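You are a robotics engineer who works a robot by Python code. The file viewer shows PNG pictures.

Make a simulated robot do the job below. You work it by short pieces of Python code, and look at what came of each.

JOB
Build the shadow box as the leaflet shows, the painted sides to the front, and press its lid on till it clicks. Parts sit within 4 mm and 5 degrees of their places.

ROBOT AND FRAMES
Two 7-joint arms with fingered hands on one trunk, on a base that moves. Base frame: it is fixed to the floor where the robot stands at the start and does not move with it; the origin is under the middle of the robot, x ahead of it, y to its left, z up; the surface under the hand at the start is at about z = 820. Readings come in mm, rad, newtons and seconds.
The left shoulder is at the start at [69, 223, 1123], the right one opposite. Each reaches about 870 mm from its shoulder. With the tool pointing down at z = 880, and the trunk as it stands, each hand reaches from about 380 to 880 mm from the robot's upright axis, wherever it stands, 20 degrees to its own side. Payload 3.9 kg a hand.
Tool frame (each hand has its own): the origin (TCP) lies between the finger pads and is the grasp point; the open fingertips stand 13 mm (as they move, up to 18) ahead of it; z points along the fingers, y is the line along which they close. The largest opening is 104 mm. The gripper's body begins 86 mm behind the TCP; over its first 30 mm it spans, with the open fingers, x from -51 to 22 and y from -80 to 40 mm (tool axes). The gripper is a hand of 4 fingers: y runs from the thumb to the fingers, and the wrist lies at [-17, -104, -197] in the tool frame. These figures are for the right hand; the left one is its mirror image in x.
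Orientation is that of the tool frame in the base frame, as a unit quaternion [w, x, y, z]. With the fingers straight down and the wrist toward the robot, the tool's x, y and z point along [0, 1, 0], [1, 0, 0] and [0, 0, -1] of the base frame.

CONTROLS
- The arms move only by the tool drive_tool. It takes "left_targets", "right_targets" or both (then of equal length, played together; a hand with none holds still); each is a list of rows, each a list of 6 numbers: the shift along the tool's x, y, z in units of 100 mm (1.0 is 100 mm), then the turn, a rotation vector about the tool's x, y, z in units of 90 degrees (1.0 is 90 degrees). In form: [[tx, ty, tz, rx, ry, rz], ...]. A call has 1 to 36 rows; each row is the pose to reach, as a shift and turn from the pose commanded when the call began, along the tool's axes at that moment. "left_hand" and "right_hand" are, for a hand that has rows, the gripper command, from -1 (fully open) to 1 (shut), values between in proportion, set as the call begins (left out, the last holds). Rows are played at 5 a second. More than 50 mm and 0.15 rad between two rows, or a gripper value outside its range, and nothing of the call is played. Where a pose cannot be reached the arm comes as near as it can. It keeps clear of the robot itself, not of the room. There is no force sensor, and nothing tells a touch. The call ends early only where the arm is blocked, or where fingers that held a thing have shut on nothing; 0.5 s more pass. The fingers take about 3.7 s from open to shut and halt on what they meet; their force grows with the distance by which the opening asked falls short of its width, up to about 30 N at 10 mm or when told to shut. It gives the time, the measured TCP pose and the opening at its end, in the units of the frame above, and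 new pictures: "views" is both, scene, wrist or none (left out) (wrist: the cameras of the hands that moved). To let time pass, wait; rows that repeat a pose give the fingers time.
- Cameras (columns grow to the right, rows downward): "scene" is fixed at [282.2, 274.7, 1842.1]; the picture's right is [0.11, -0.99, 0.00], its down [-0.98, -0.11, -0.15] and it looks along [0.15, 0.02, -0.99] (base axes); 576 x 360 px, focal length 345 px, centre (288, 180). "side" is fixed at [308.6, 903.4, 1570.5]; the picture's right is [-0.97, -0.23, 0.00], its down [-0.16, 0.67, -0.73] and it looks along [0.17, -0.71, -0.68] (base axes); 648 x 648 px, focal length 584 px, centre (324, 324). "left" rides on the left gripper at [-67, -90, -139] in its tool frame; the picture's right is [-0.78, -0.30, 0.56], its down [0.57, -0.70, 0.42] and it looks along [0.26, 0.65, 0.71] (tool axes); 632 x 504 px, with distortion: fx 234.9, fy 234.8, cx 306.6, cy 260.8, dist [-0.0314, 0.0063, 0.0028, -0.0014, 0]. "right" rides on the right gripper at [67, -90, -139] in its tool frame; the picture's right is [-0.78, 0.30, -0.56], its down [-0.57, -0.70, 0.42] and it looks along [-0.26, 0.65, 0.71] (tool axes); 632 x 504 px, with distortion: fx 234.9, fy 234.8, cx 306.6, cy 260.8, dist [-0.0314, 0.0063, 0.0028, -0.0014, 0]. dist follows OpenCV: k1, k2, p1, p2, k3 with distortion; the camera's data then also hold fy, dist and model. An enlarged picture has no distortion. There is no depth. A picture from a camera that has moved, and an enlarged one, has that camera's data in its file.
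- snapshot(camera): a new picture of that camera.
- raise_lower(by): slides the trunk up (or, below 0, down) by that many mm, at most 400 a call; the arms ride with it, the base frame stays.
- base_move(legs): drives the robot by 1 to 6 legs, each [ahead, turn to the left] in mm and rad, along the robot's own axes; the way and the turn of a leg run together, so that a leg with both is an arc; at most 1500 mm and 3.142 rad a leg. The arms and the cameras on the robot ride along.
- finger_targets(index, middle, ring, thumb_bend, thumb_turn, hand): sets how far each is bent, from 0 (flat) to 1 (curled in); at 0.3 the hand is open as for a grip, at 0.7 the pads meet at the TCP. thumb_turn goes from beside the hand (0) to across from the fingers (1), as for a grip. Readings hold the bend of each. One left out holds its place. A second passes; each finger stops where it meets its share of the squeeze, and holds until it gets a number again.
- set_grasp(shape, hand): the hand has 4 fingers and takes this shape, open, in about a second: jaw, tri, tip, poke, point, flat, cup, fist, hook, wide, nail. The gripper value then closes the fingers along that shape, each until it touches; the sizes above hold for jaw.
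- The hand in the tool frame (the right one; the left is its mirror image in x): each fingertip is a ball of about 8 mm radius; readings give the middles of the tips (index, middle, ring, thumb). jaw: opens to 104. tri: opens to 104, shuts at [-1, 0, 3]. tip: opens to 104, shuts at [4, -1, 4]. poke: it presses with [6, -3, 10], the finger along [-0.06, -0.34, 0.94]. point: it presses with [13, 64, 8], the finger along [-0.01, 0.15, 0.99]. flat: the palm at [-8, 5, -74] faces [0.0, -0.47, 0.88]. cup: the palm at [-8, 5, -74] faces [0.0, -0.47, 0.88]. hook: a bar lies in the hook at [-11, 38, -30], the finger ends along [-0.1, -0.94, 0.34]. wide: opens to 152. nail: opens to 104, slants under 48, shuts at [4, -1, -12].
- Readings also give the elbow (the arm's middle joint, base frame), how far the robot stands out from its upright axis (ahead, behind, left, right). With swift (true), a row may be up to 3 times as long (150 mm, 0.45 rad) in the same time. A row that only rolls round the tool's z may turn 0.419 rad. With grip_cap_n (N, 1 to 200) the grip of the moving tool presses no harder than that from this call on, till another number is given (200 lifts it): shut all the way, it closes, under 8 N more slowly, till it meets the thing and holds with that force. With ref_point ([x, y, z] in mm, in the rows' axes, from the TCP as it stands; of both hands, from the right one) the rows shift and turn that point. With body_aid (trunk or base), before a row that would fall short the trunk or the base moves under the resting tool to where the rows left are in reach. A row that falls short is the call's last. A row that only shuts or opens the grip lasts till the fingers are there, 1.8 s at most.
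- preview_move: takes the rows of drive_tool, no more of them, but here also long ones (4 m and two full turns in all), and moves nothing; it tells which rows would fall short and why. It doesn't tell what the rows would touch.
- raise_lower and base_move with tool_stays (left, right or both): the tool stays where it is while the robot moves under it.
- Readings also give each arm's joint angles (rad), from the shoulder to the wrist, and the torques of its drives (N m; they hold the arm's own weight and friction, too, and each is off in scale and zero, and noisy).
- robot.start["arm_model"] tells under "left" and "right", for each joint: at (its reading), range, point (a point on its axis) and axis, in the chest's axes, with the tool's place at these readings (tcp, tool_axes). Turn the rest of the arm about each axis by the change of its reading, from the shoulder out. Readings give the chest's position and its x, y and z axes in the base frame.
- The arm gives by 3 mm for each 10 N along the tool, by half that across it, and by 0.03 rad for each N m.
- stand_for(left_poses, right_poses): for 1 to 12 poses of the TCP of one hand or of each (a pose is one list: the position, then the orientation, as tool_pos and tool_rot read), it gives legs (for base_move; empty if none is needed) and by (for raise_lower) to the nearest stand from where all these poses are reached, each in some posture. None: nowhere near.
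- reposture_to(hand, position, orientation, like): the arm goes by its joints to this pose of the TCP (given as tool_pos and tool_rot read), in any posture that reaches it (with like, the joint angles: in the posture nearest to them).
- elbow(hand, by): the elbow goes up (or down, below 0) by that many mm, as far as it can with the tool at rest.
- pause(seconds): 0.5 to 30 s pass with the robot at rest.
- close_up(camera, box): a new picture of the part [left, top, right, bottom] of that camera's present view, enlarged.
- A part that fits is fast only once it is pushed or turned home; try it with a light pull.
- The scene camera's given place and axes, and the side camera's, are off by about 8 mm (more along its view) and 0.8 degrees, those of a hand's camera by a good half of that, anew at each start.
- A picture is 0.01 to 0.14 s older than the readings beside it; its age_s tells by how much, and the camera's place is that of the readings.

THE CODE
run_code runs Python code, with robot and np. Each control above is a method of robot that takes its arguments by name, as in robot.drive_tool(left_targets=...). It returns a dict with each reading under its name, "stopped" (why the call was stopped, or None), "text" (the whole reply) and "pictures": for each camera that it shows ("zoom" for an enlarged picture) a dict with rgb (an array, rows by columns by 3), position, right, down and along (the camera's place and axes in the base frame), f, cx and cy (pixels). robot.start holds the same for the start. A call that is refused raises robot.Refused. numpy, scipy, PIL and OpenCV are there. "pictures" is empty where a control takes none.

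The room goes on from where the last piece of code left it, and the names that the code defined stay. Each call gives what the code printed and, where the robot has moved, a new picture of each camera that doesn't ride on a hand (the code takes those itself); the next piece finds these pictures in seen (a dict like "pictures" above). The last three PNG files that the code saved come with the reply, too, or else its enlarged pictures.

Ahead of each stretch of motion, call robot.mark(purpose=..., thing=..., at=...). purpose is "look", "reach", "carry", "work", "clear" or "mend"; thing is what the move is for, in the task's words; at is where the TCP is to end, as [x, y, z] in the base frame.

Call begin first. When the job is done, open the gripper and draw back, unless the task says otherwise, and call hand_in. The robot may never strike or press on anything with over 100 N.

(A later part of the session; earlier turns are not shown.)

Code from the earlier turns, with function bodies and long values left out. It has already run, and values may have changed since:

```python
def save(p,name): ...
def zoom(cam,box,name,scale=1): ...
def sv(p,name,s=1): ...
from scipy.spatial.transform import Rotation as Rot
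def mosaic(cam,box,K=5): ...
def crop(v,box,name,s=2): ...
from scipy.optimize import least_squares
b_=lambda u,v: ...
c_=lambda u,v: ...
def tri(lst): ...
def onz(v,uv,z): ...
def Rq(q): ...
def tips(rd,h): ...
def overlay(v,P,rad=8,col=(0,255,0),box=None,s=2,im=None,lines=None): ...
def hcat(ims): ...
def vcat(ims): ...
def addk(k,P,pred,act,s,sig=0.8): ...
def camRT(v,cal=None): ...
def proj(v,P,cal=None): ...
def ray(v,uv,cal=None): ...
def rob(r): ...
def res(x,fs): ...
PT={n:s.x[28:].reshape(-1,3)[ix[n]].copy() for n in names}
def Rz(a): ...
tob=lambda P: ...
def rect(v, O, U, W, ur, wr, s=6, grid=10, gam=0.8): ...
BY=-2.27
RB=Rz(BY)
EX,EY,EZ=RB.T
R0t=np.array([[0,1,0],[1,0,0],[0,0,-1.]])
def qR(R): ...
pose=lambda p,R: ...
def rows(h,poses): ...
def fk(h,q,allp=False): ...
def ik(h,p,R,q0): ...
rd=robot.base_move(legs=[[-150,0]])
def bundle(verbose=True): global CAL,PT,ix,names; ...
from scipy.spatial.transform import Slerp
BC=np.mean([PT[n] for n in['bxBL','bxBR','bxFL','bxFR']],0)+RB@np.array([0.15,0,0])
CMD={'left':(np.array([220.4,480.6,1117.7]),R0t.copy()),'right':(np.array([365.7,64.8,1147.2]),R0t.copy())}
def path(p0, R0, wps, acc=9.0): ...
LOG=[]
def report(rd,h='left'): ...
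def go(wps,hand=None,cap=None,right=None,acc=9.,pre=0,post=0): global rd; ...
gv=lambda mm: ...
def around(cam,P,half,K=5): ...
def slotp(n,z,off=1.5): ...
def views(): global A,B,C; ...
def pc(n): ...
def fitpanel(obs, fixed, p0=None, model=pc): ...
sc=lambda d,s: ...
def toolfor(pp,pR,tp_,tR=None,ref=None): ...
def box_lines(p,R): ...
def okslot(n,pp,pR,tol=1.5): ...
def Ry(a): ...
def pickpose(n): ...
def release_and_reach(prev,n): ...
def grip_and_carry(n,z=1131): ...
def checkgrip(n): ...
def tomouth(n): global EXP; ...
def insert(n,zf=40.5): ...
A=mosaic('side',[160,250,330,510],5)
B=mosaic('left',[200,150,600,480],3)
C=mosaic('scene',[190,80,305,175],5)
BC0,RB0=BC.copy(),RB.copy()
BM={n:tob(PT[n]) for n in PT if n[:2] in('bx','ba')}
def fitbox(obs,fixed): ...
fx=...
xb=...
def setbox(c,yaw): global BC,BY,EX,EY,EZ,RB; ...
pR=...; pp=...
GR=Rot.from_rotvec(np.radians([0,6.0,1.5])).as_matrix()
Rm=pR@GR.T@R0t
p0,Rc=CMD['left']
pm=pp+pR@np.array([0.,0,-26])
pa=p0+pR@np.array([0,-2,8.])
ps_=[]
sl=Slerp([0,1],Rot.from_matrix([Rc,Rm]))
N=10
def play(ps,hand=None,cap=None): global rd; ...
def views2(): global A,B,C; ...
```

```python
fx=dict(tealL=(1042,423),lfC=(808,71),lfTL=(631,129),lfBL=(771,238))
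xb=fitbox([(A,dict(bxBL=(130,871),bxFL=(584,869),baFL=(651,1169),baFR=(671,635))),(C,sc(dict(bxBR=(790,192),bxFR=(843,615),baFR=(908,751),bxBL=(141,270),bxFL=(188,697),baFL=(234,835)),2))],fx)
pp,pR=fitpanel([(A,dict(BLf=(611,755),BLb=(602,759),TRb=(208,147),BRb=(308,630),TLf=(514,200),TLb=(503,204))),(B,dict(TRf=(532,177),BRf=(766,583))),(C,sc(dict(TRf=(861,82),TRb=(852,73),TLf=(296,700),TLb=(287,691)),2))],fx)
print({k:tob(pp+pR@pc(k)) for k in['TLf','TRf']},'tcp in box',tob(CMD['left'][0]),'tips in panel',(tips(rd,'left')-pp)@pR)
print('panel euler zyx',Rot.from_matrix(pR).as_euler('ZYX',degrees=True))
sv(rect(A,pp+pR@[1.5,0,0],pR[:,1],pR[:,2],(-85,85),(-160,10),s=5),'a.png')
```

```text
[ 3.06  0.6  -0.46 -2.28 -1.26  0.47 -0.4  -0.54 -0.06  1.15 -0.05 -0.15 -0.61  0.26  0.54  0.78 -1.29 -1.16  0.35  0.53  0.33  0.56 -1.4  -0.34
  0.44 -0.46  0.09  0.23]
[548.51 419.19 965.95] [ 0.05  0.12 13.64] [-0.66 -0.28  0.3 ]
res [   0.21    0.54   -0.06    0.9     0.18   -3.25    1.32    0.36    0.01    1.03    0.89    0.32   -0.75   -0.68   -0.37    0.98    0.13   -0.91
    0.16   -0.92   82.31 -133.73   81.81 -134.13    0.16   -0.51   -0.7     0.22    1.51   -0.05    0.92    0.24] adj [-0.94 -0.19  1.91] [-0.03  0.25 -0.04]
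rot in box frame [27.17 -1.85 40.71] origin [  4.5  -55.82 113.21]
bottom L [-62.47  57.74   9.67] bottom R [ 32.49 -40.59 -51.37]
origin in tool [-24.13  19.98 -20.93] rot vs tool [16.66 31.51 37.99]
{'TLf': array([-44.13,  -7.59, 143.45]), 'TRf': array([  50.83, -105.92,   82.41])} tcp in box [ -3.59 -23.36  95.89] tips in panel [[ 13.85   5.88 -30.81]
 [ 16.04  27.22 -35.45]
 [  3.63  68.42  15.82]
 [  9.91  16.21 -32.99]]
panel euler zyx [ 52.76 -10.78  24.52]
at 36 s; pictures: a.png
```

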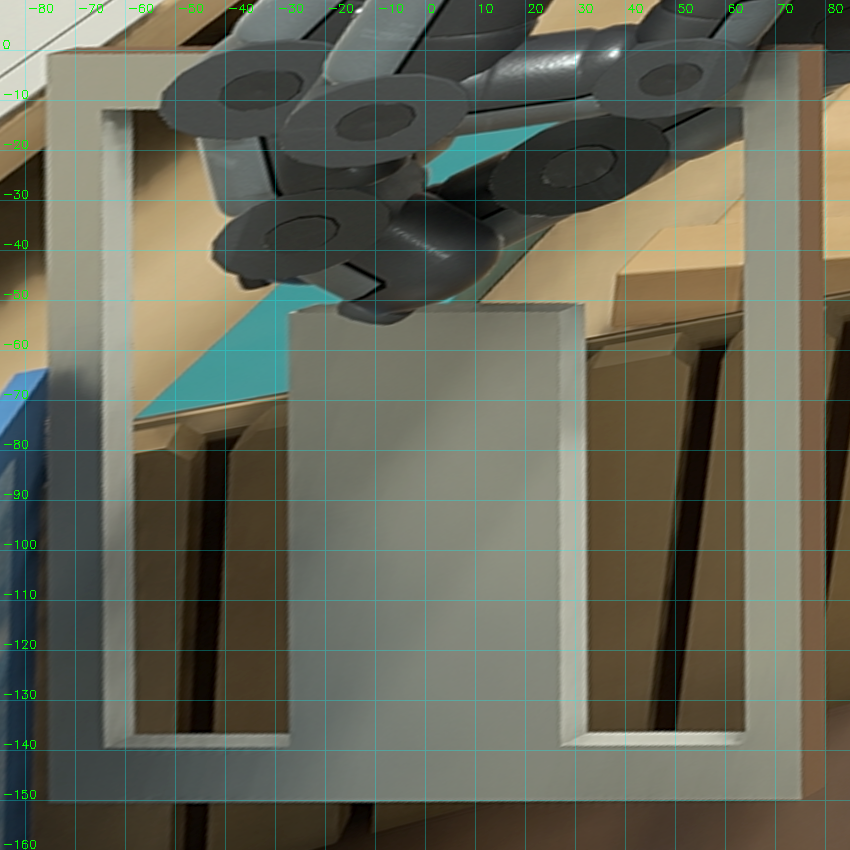

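```python
def smooth(p1,R1,N,p0R=None):
    p0,Rc=p0R or CMD['left']; sl=Slerp([0,1],Rot.from_matrix([Rc,R1])); out=[]
    for i in range(1,N+1):
        t=i/N; w=min(1.,3*t*t-2*t**3); out.append((p0+(p1-p0)*w,sl(w).as_matrix()))
    return out
p1=BC+RB@[-12,2,90.]; R1=Rz(BY)@Ry(-10)@R0t
robot.mark(purpose='mend',thing='brown door panel',at=[float(a) for a in p1])
play(smooth(p1,R1,12))
views2()
```

```text
t 39.3 stopped None pos [538.1, 419.4, 1055.2] err [ 1.66  1.   -0.87] rot err [-0.07  0.19 -0.02] open 0.1
  tips [[-6.4, 7.8, 4.8], [11.5, -2.2, 0.8], [30.8, -4.9, -62.2], [-0.4, 0.0, 0.7]] bend [0.67, 0.74, 1.0, 0.7, 1.0]
  q [0.789, 1.253, -0.431, 1.653, 0.923, -1.264, 0.696] tq [21.44, 14.38, 7.0, 3.14, -1.67, 0.27, 0.09] chest [-146.6, 0.4, 1122.0]
at 39 s; pictures: scene, side, a.png, b.png, c.png
```

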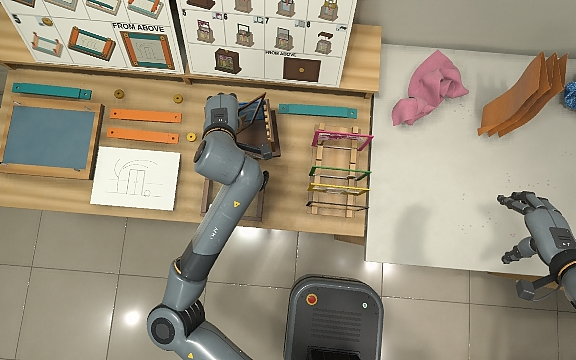

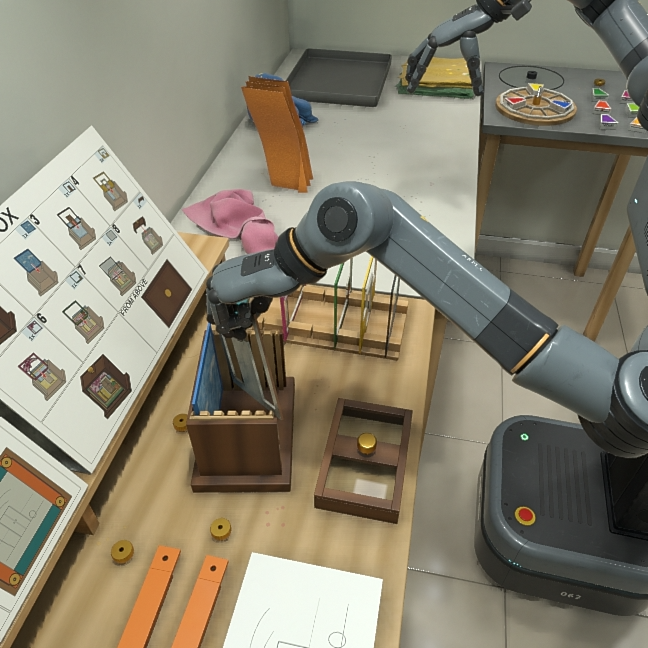

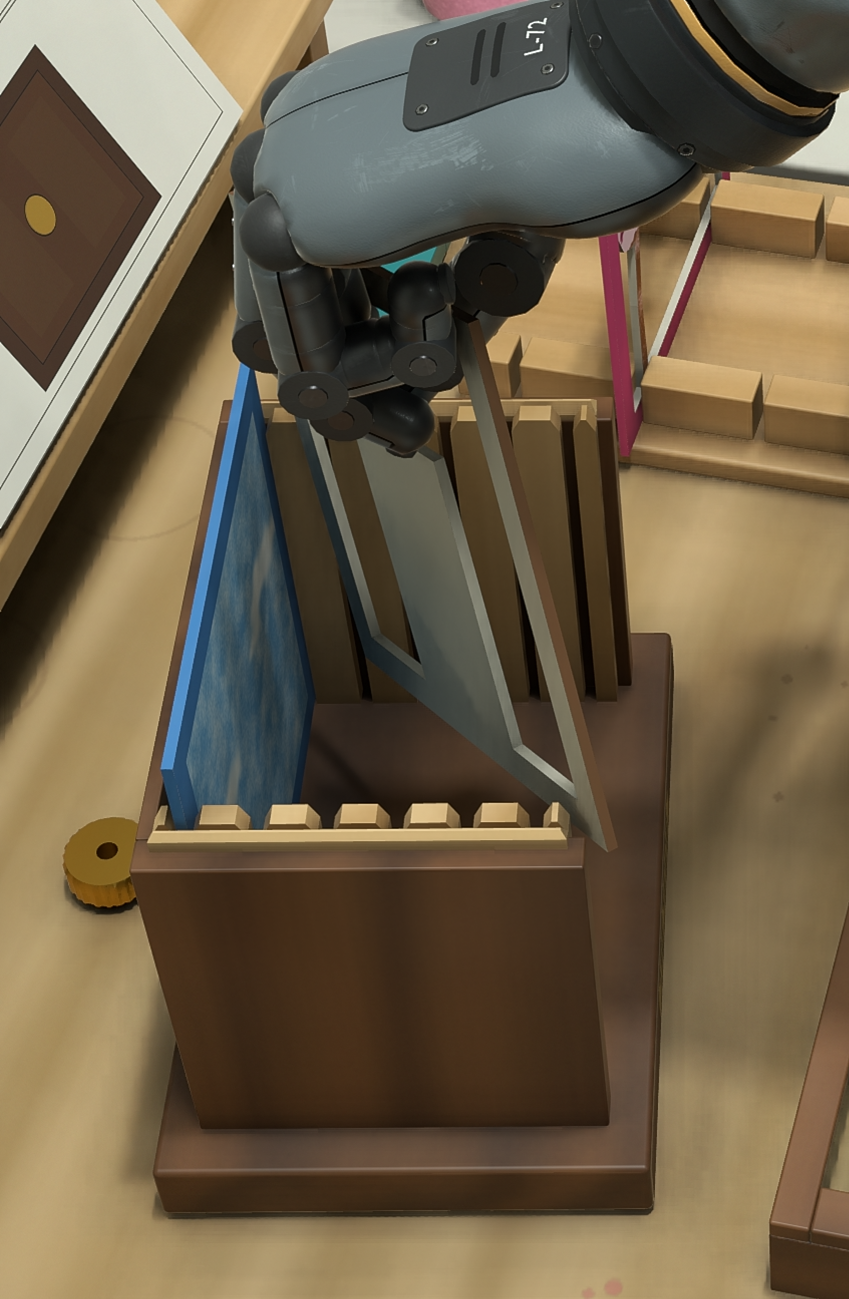

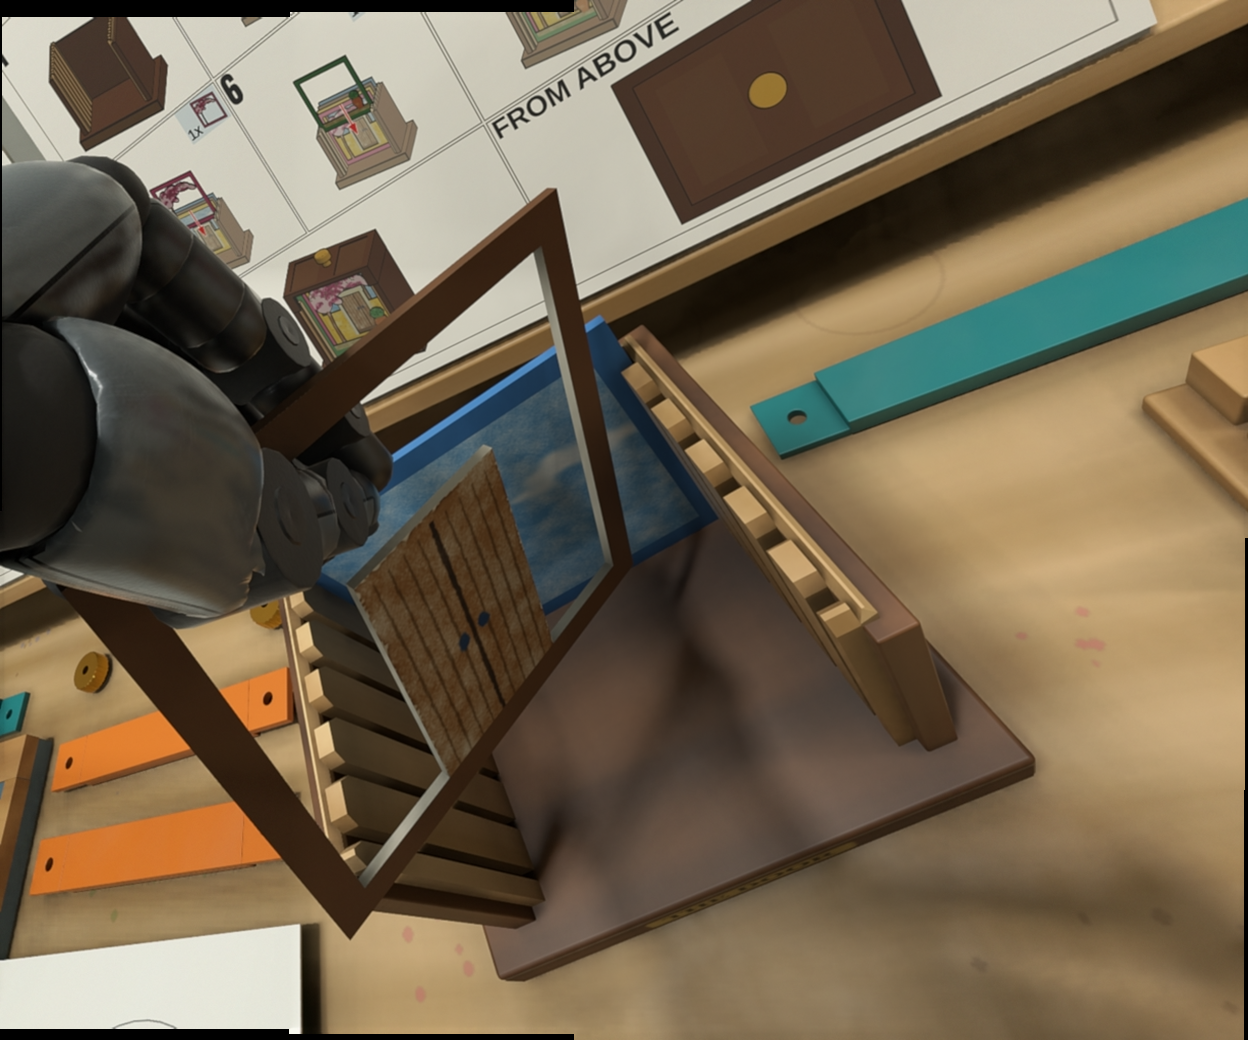

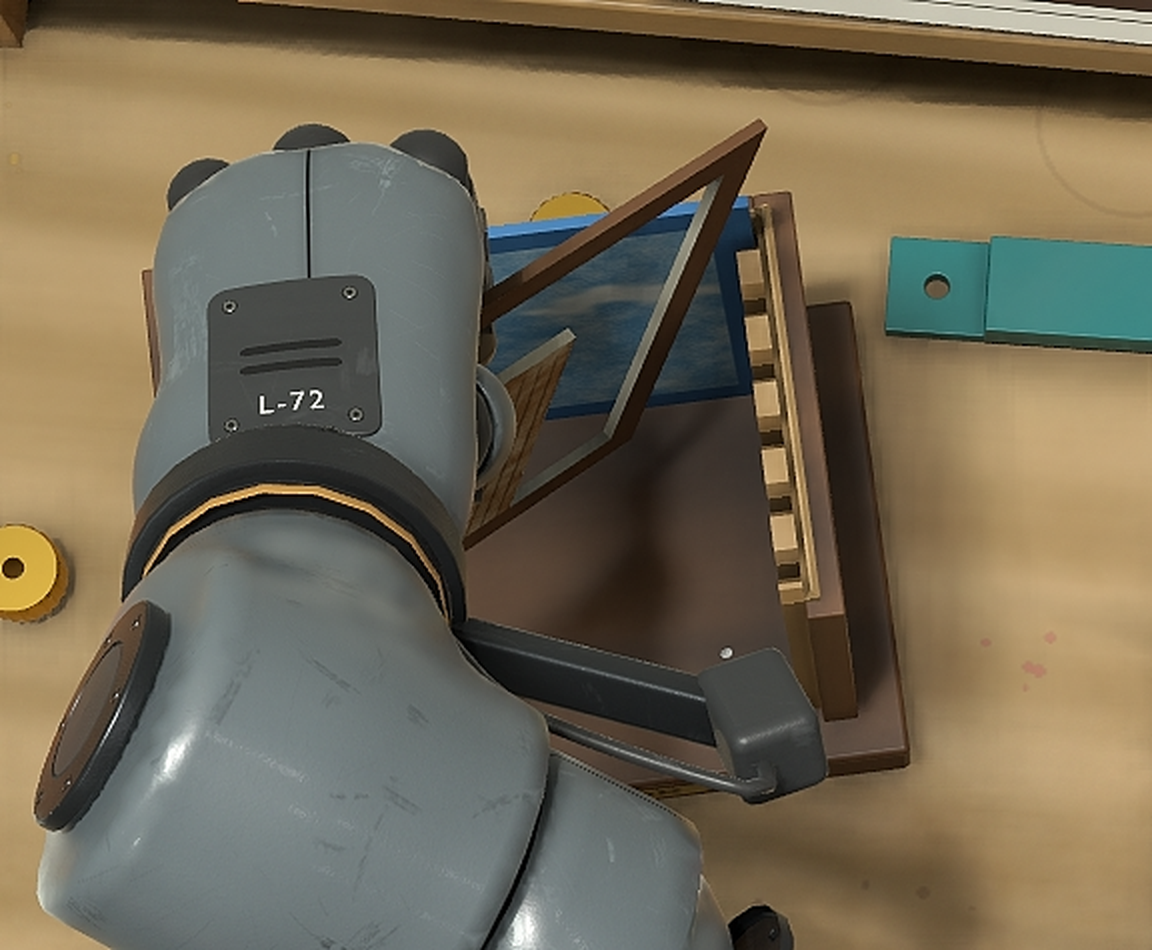

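```python
fx=dict(tealL=(797,417),lfC=(768,90),lfTL=(611,86),lfBL=(682,224),lfBR=(942,96),or1=(267,698),bxFR=(920,623),baFR=(1034,760))
pp,pR=fitpanel([(A,dict(BLf=(618,849),BLb=(607,852),BRb=(366,657),TLf=(478,320),TLb=(466,323))),(B,dict(TRf=(557,188),BRf=(632,567),BLf=(350,939))),(C,sc(dict(TRf=(767,128),TRb=(760,118),BRf=(627,441)),2))],fx)
print({k:tob(pp+pR@pc(k)) for k in['TLf','TRf']},'tcp in box',tob(CMD['left'][0]),'tips in panel',(tips(rd,'left')-pp)@pR)
print('panel euler zyx',Rot.from_matrix(pR).as_euler('ZYX',degrees=True))
com=np.array([0,0,-85.]); print('com',tob(pp+pR@com)); up=pR[2]; print('plumb line at rail (panel frame)',com+up*(74/up[2]))
```

```text
res [ 0.5  -1.21  1.46  1.01  2.    0.37 -0.28 -0.35  0.53  1.33  0.41  0.49 -0.64 -3.17 -1.95 -1.35  0.53 -0.89 -0.11 -0.46  2.17 -0.76  0.03 -0.59
 -0.58 -0.23  0.19  0.    0.67  0.58 -0.8  -0.54  0.05  1.38  0.22  3.98  0.95  0.09] adj [-1.34  1.06  1.6 ] [-0.    0.09 -0.03]
rot in box frame [21.83  4.89 34.07] origin [  2.85 -24.54 112.52]
bottom L [-64.87  81.22   1.47] bottom R [ 14.5  -32.7  -54.51]
origin in tool [-26.54  18.53 -19.6 ] rot vs tool [24.78 14.47 32.12]
{'TLf': array([-38.07,  31.58, 140.47]), 'TRf': array([ 41.29, -82.34,  84.48])} tcp in box [-12.   2.  90.] tips in panel [[  7.1    8.13 -32.41]
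 [  8.51  28.17 -38.13]
 [ 10.16  73.02  10.19]
 [  3.62  18.16 -33.42]]
panel euler zyx [47.79 -1.74 21.97]
com [-13.04   3.11  33.73]
plumb line at rail (panel frame) [  2.42  29.86 -11.  ]
at 39 s; pictures: none, as the robot has not moved
```

```python
R1=Rz(BY+4)@Ry(-10)@R0t
pa=BC+RB@[-29,10.8,80.]; pb=BC+RB@[-29,10.8,20.5]
robot.mark(purpose='mend',thing='brown door panel',at=[float(a) for a in pb])
go([(pa,R1,(12,20),6),(pb,R1,0,9)],acc=2)
def views2():
    global A,B,C
    A=mosaic('side',[170,290,350,510],5); B=mosaic('left',[200,150,600,480],3); C=mosaic('scene',[190,90,305,185],5)
    sv(A,'a.png'); sv(B,'b.png'); sv(C,'c.png',2)
views2()
```

```text
rows 14
t 42.6 stopped None pos [519.0, 423.4, 984.9] err [ 1.15  0.45 -1.67] rot err [-0.07 -0.03  0.  ] open 0.1
  tips [[-7.2, 7.6, 5.2], [10.6, -5.1, 0.8], [29.7, -3.9, -64.1], [-0.6, -0.8, 2.3]] bend [0.66, 0.74, 1.0, 0.7, 1.0]
  q [0.585, 1.265, -0.419, 1.759, 0.791, -1.182, 0.859] tq [20.45, 15.36, 7.26, 2.5, -1.64, 0.15, 0.07] chest [-146.7, 0.4, 1122.0]
at 43 s; pictures: scene, side, a.png, b.png, c.png
```

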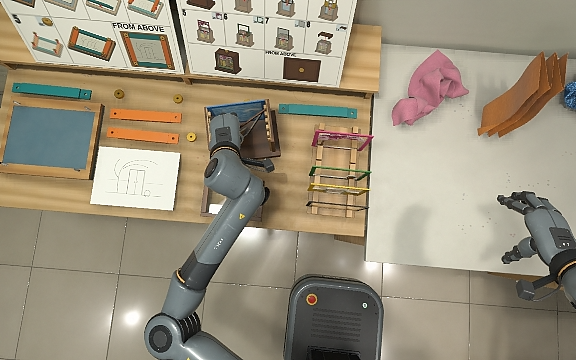

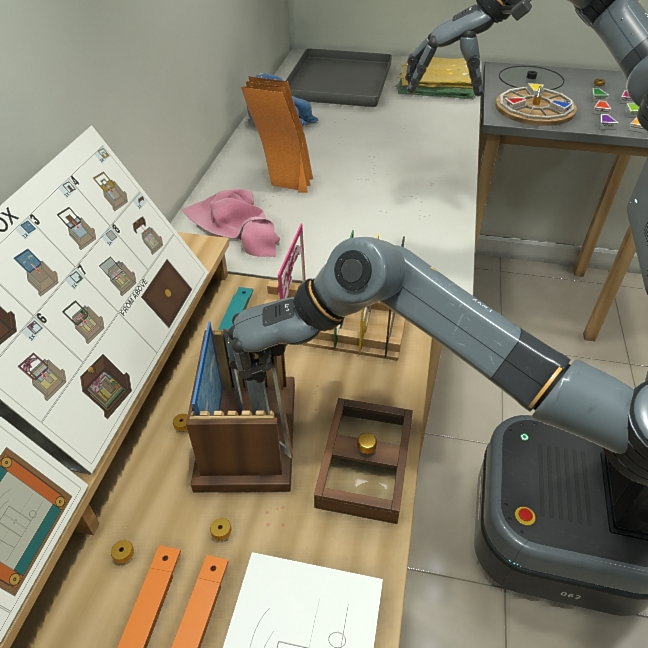

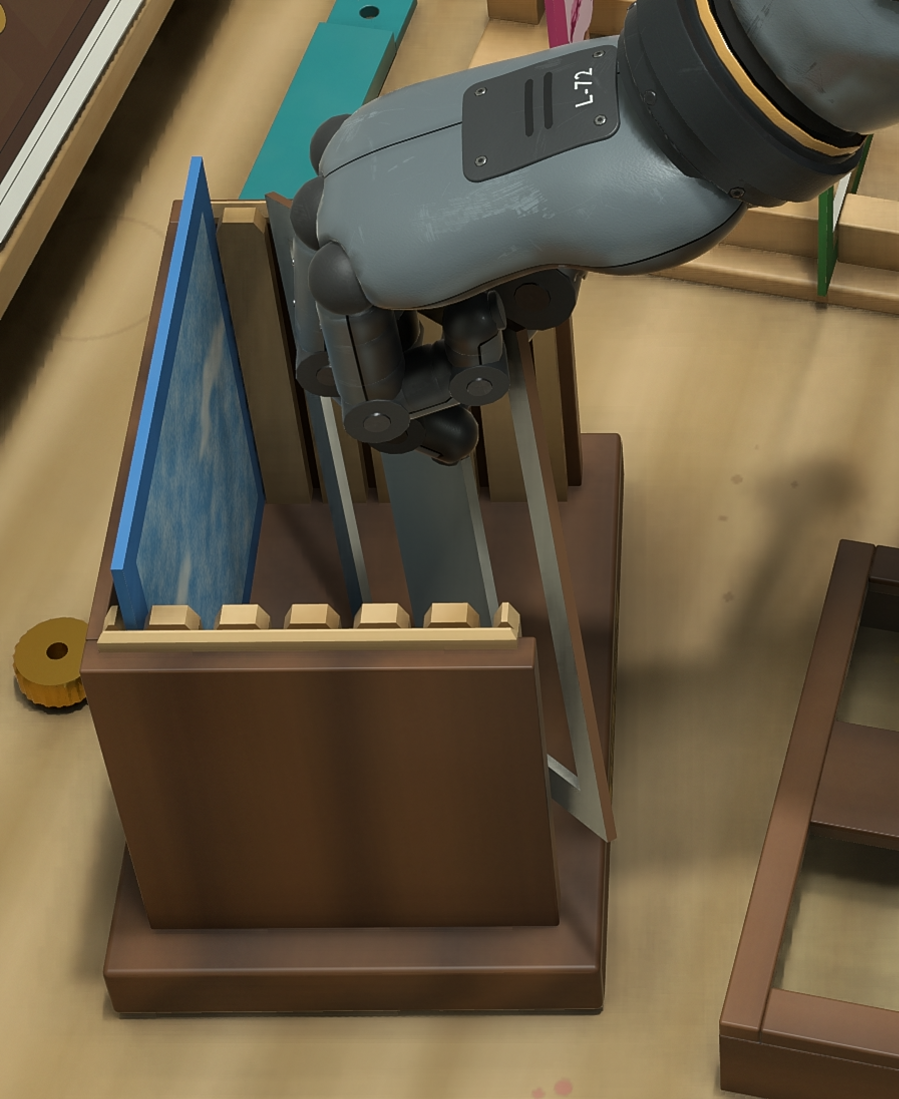

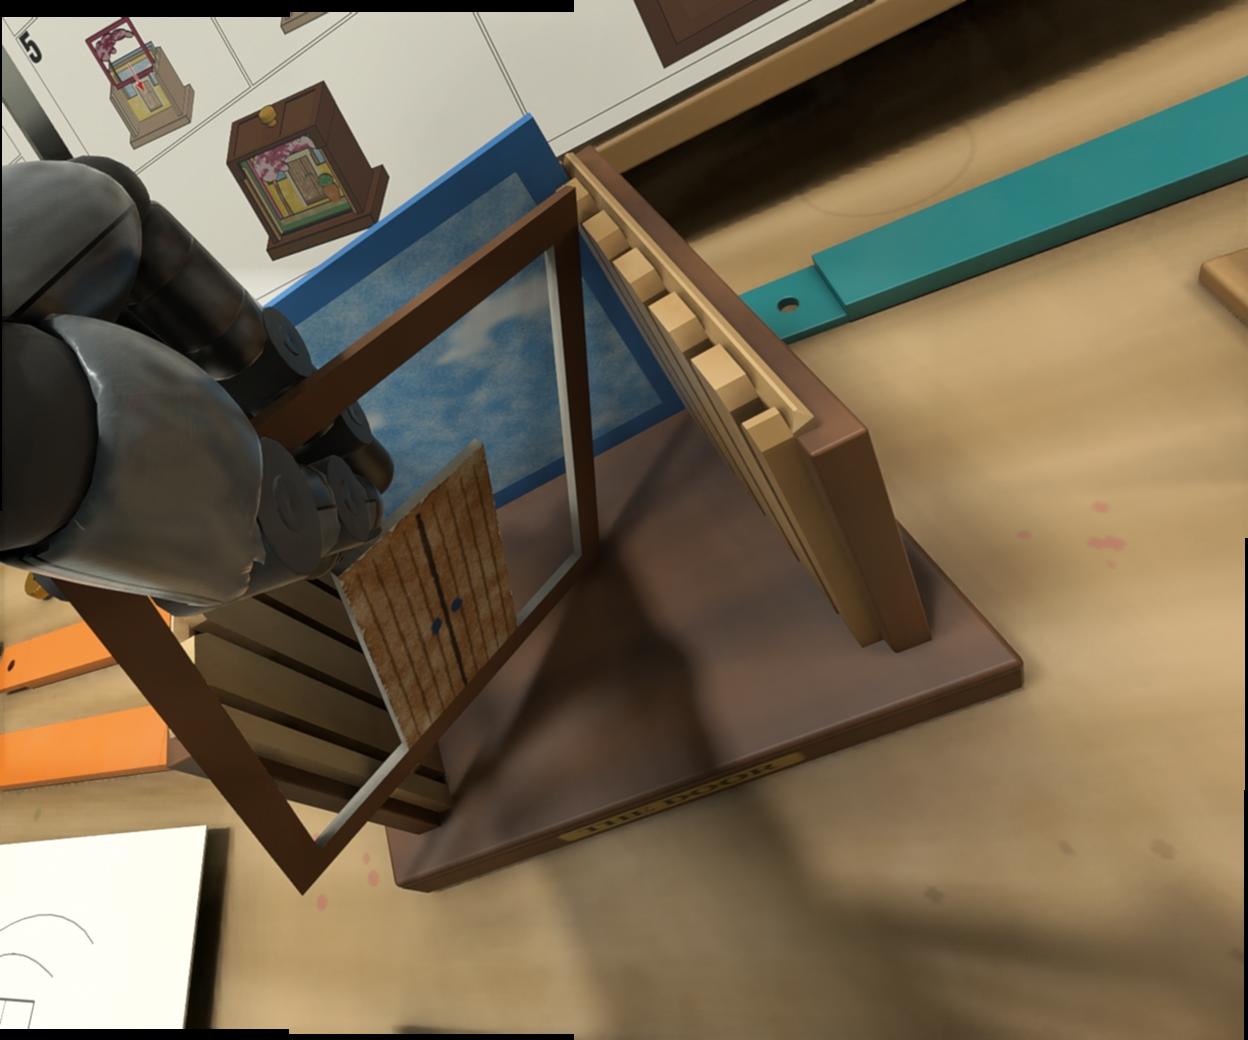

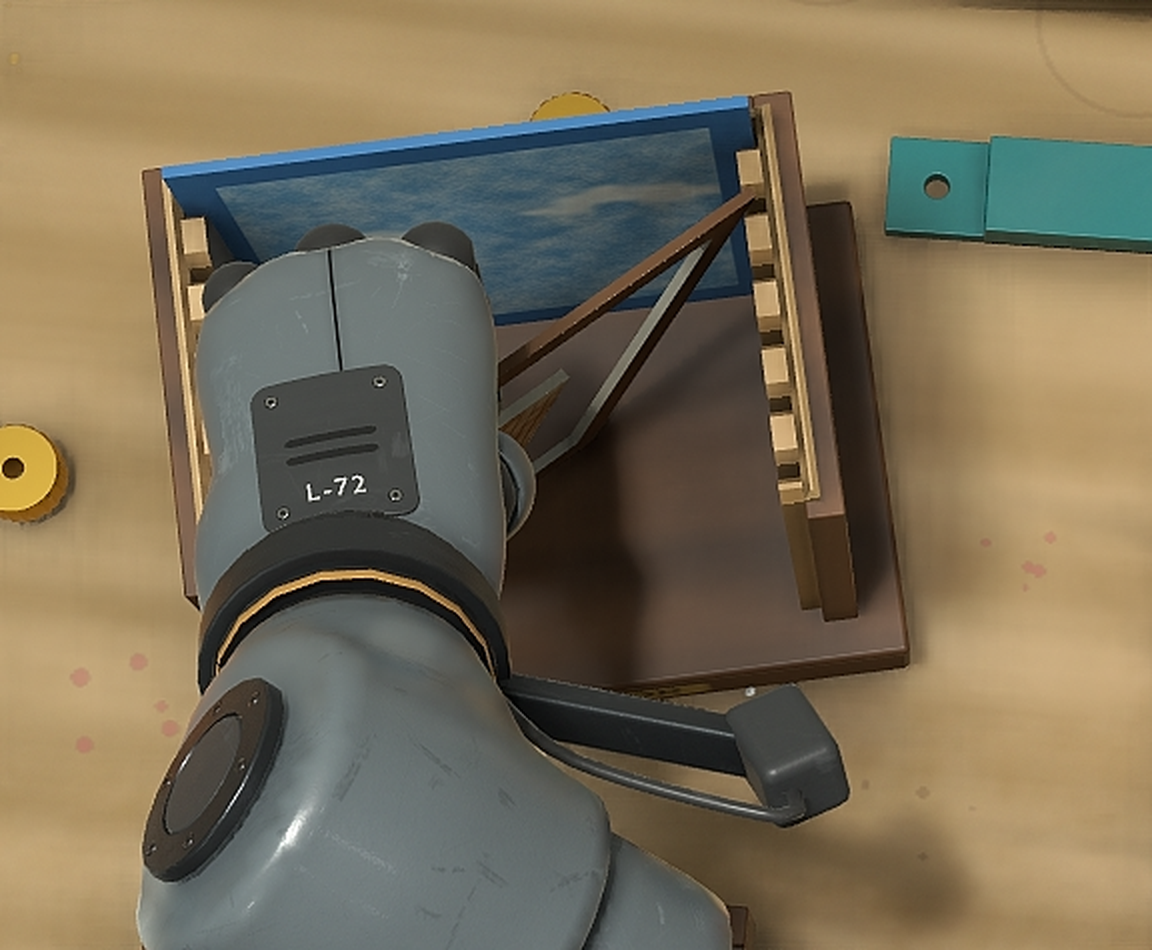

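```python
def info():
    print({k:tob(pp+pR@pc(k)) for k in['TLf','TRf']},'tcp in box',tob(CMD['left'][0]),'tips in panel',(tips(rd,'left')-pp)@pR)
    print('panel euler zyx (box)',Rot.from_matrix(RB.T@pR).as_euler('ZYX',degrees=True))
fx=dict(tealL=(788,304),lfBL=(664,68),bxFR=(866,430),baFR=(1023,663),bxBR=(591,145))
pp,pR=fitpanel([(A,dict(BLf=(616,838),BLb=(606,842),TRb=(266,196),TRf=(274,192))),(B,dict(TRf=(576,187),BRf=(599,557),BLf=(303,896))),(C,sc(dict(TRf=(757,197),TRb=(751,189),BRf=(596,440)),2))],fx)
info()
```

```text
res [ 1.21  0.8   1.69  1.44 -1.12 -0.95  0.23 -0.1   3.03  0.22  2.63 -1.41 -1.68 -0.42  0.21 -0.95 -0.59 -1.37 -1.05 -0.26 -0.35 -0.21 -0.46 -0.37
 -0.13  0.72  0.69 -0.05 -1.65  0.58] adj [-1.09  0.22 -0.24] [-0.06 -0.08 -0.15]
rot in box frame [24.68  0.25 34.71] origin [-14.74 -18.04  44.09]
bottom L [-75.22  95.69 -63.18] bottom R [   7.21  -14.52 -122.06]
origin in tool [-29.77  16.13 -21.11] rot vs tool [27.21  8.99 28.54]
{'TLf': array([-57.19,  36.23,  73.36]), 'TRf': array([ 25.24, -73.98,  14.47])} tcp in box [-29.   10.8  20.5] tips in panel [[  5.44   7.37 -35.77]
 [  3.05  28.56 -42.3 ]
 [ 11.56  73.63   7.45]
 [  1.31  17.39 -38.03]]
panel euler zyx (box) [33.81 -6.93 23.34]
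at 43 s; pictures: none, as the robot has not moved
```

```python
R1=Rz(BY+20)@Ry(0)@R0t
pb=BC+RB@[-45,38.,0]
robot.mark(purpose='mend',thing='brown door panel',at=[float(a) for a in pb])
play(smooth(pb,R1,13))
views2()
```

```text
t 45.7 stopped None pos [498.3, 446.1, 965.0] err [ 2.41  0.49 -1.07] rot err [ 0.1  -0.05 -0.19] open 0.1
  tips [[-7.5, 8.0, 5.4], [11.9, -2.1, 1.6], [30.0, -6.6, -56.8], [-0.6, -0.8, 2.3]] bend [0.67, 0.73, 0.97, 0.7, 1.0]
  q [0.658, 1.243, -0.473, 1.682, 0.826, -1.417, 1.03] tq [20.7, 15.96, 7.24, 2.95, -1.73, 0.04, 0.1] chest [-146.6, 0.3, 1121.9]
at 47 s; pictures: scene, side, a.png, b.png, c.png
```

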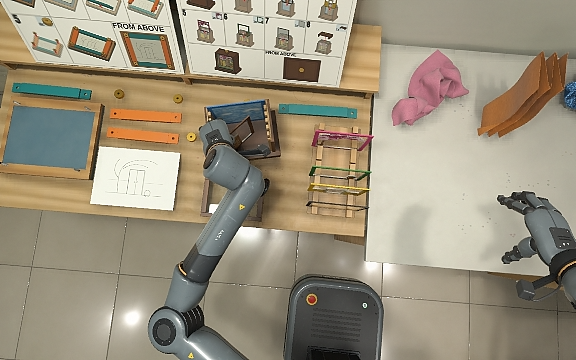

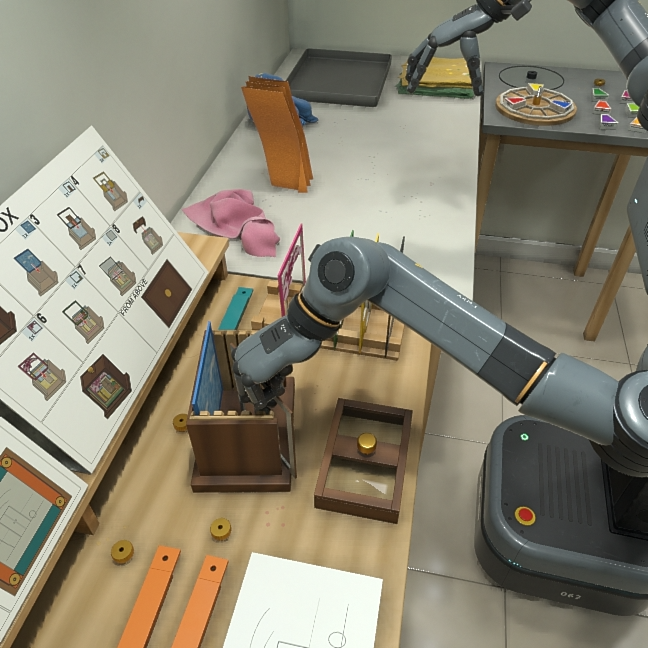

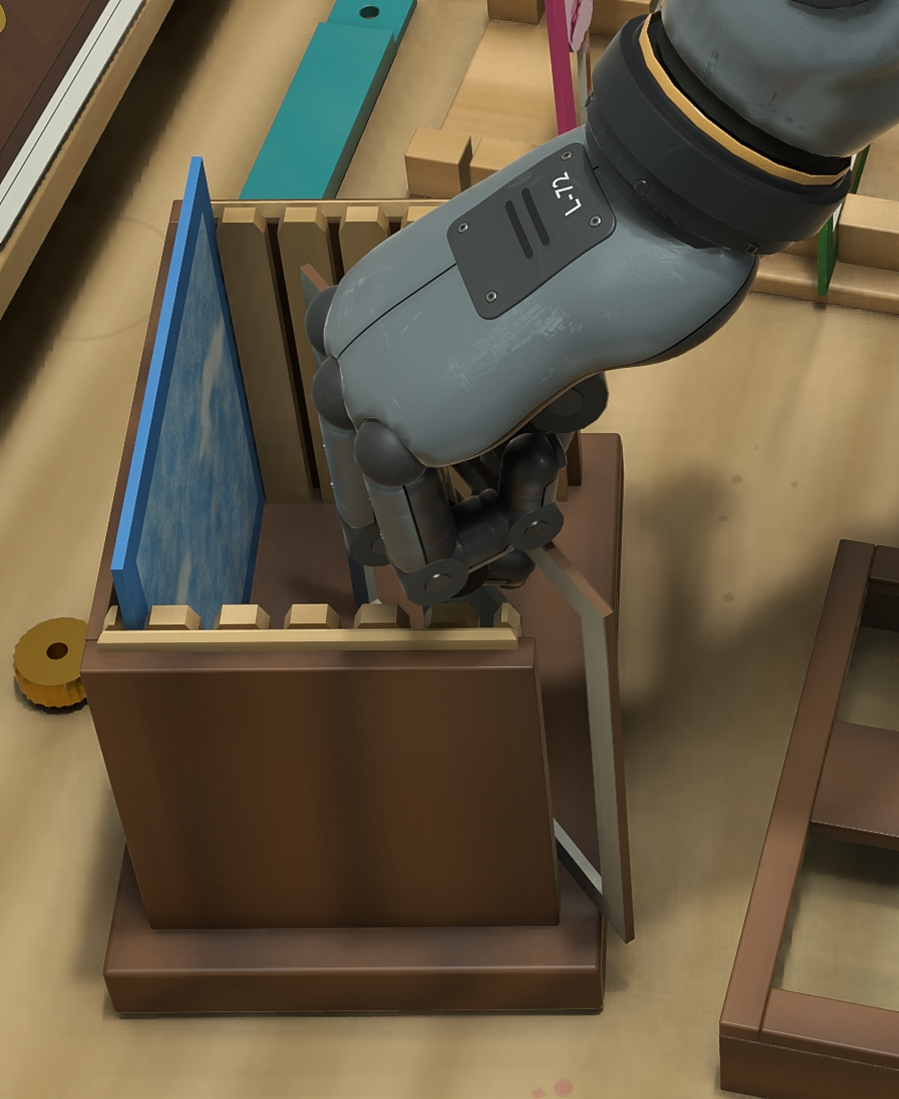

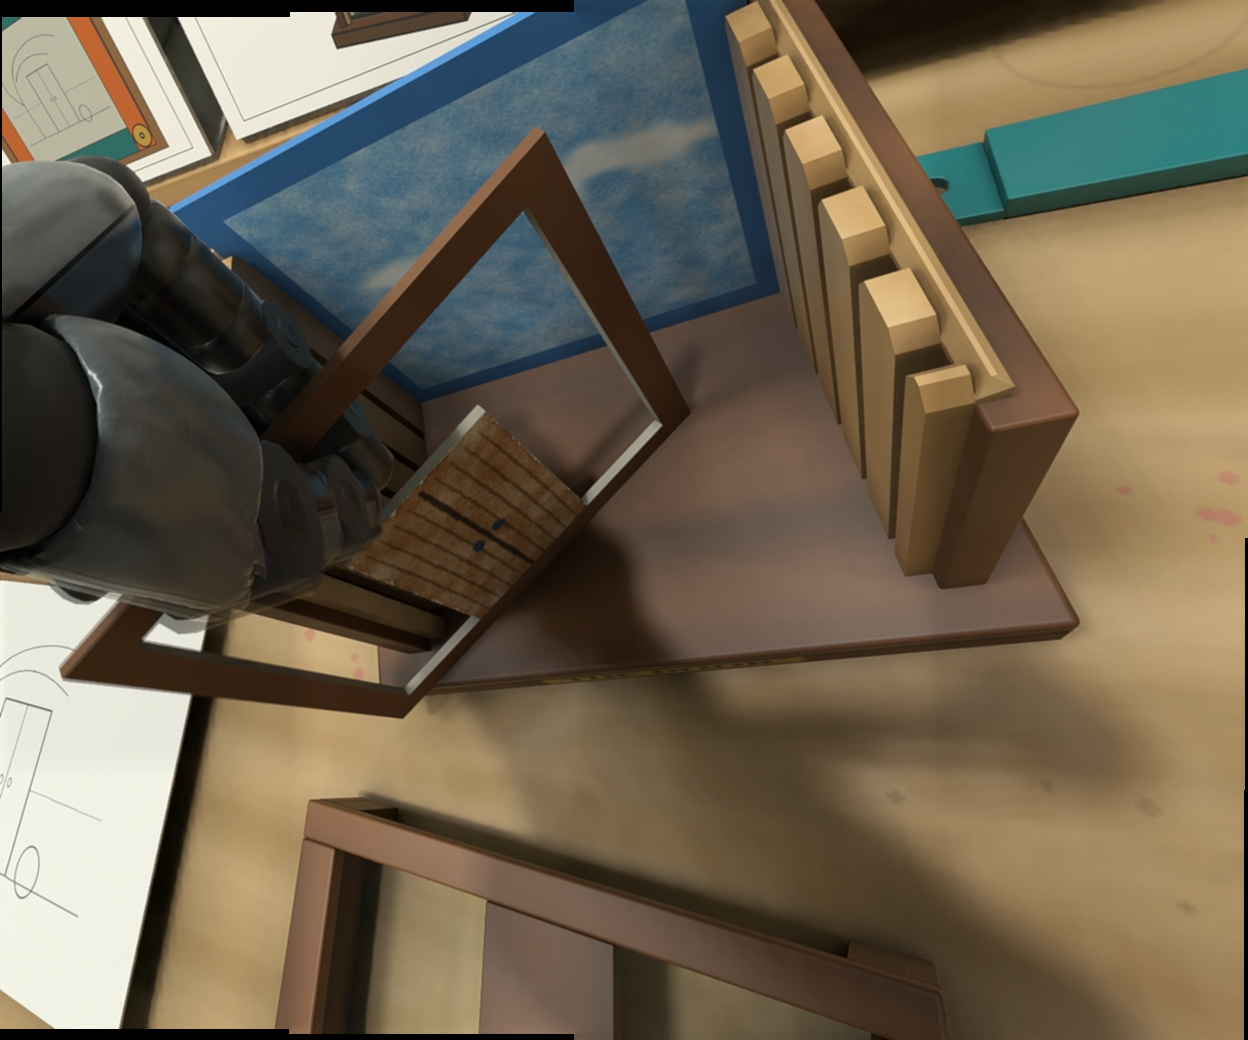

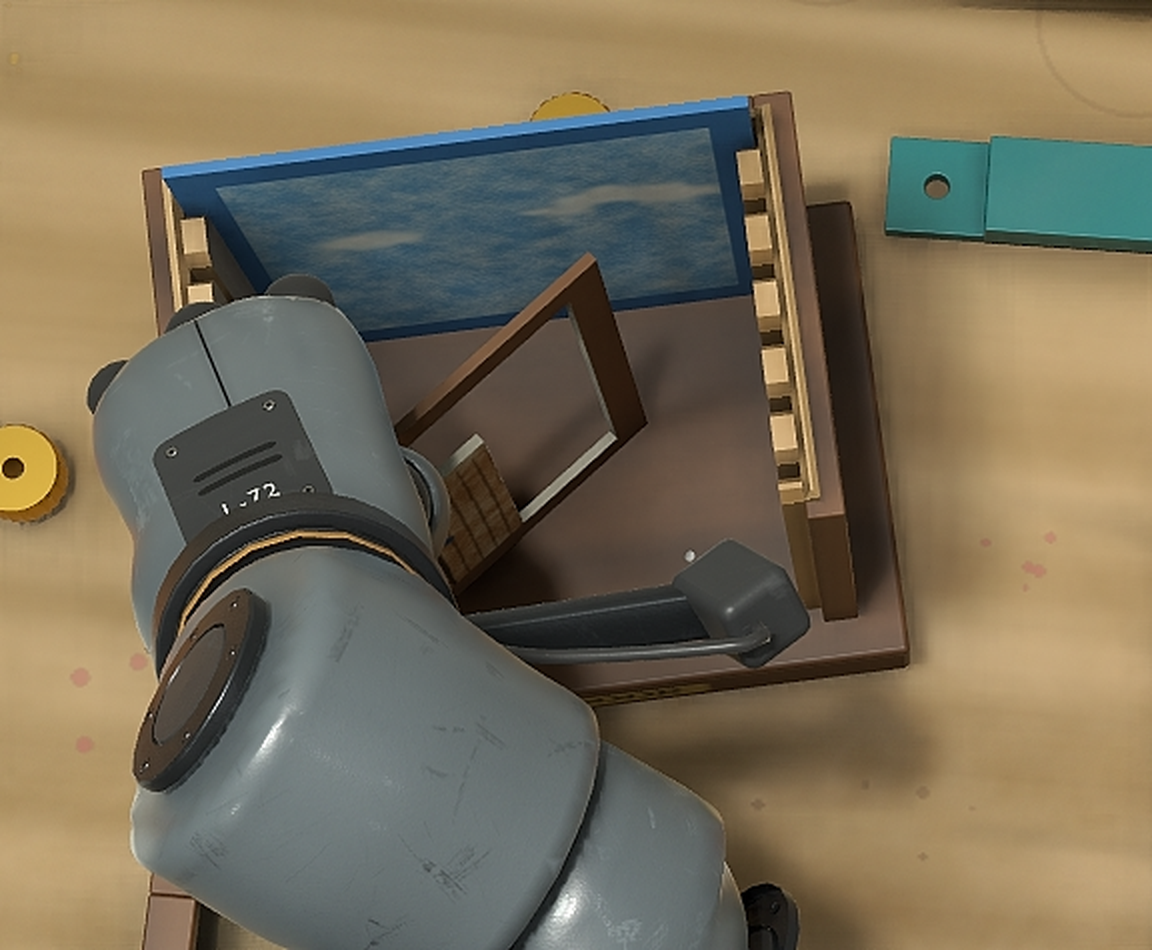

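```python
fx=dict(tealL=(938,186),bxFR=(1078,412),baFR=(1078,620),liBL=(309,801))
pp,pR=fitpanel([(A,dict(BLf=(635,937),BLb=(626,943),TRb=(300,268),TRf=(307,263),TLf=(613,611),TLb=(603,618))),(B,dict(TRf=(546,133),TRb=(537,127),BRf=(691,412),BLf=(403,718),TLf=(65,680))),(C,sc(dict(TRf=(596,261),TRb=(588,252),BRf=(648,423)),2))],fx)
info()
```

```text
res [-0.06  1.84  0.18  1.43 -0.03  0.06  2.43  0.43  0.9   0.73  0.84 -0.46  0.97 -1.88 -0.93 -0.2   0.37 -0.05  1.65  0.5  -0.54 -1.4   0.45 -1.39
  0.45 -1.04 -0.09 -0.24 -4.37 -1.26 -0.46  3.06  0.23  2.55  1.41  0.13] adj [-1.74  1.61  1.67] [-0.11  0.12 -0.14]
rot in box frame [ 0.   -0.02 36.04] origin [-33.79  29.6   27.79]
bottom L [ -77.78   90.15 -122.22] bottom R [  10.3   -30.9  -122.21]
origin in tool [-11.73   7.66 -27.79] rot vs tool [ 0.   -0.02 16.04]
{'TLf': array([-79.04,  89.24,  27.78]), 'TRf': array([  9.04, -31.81,  27.79])} tcp in box [-45.  38.   0.] tips in panel [[  3.4    2.43 -34.25]
 [ -0.88  23.88 -30.44]
 [ -0.24  42.49  27.96]
 [ -3.13  11.52 -31.15]]
panel euler zyx (box) [36.04 -0.02 -0.  ]
at 47 s; pictures: none, as the robot has not moved
```

```python
p0,Rc=CMD['left']; a0=(p0-pp)@pR; print(a0)
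Rg=pR@GR.T@R0t; sl=Slerp([0,1],Rot.from_matrix([Rc,Rg]))
ws=[0.12,0.32,0.55,0.76,0.91,0.98,1,1,1,1]; zs=[-25,-23,-22,-21,-19,-15,-10,-6,-3,-2]
ps_=[(pp+pR@np.array([a0[0]*(1-w)+0.3*w,a0[1]*(1-w),z]),sl(w).as_matrix()) for w,z in zip(ws,zs)]
print(robot.preview_move(left_targets=rows('left',ps_))['text'])
robot.mark(purpose='mend',thing='brown door panel',at=[float(a) for a in ps_[-1][0]])
play(ps_,hand=gv(18))
views2()
```

```text
[ -4.13  13.39 -27.78]
every row is in reach
left fingertips at the last pose, as now bent (base frame): [[521.0, 442.0, 986.0], [501.0, 446.0, 989.0], [480.0, 451.0, 1052.0], [510.0, 438.0, 989.0]]
t 49.0 stopped None pos [511.2, 439.6, 990.1] err [ 2.24 -0.71 -1.75] rot err [-0.02  0.04 -0.3 ] open 20.1
  tips [[-8.6, 17.8, 4.3], [11.5, 17.1, 3.0], [29.9, -7.3, -53.9], [0.1, -17.6, 3.3]] bend [0.64, 0.63, 0.95, 0.62, 1.0]
  q [0.771, 1.164, -0.553, 1.656, 0.63, -1.588, 1.274] tq [22.22, 13.32, 6.71, 2.89, -1.74, -0.13, 0.1] chest [-146.6, 0.3, 1121.9]
at 49 s; pictures: scene, side, a.png, b.png, c.png
```

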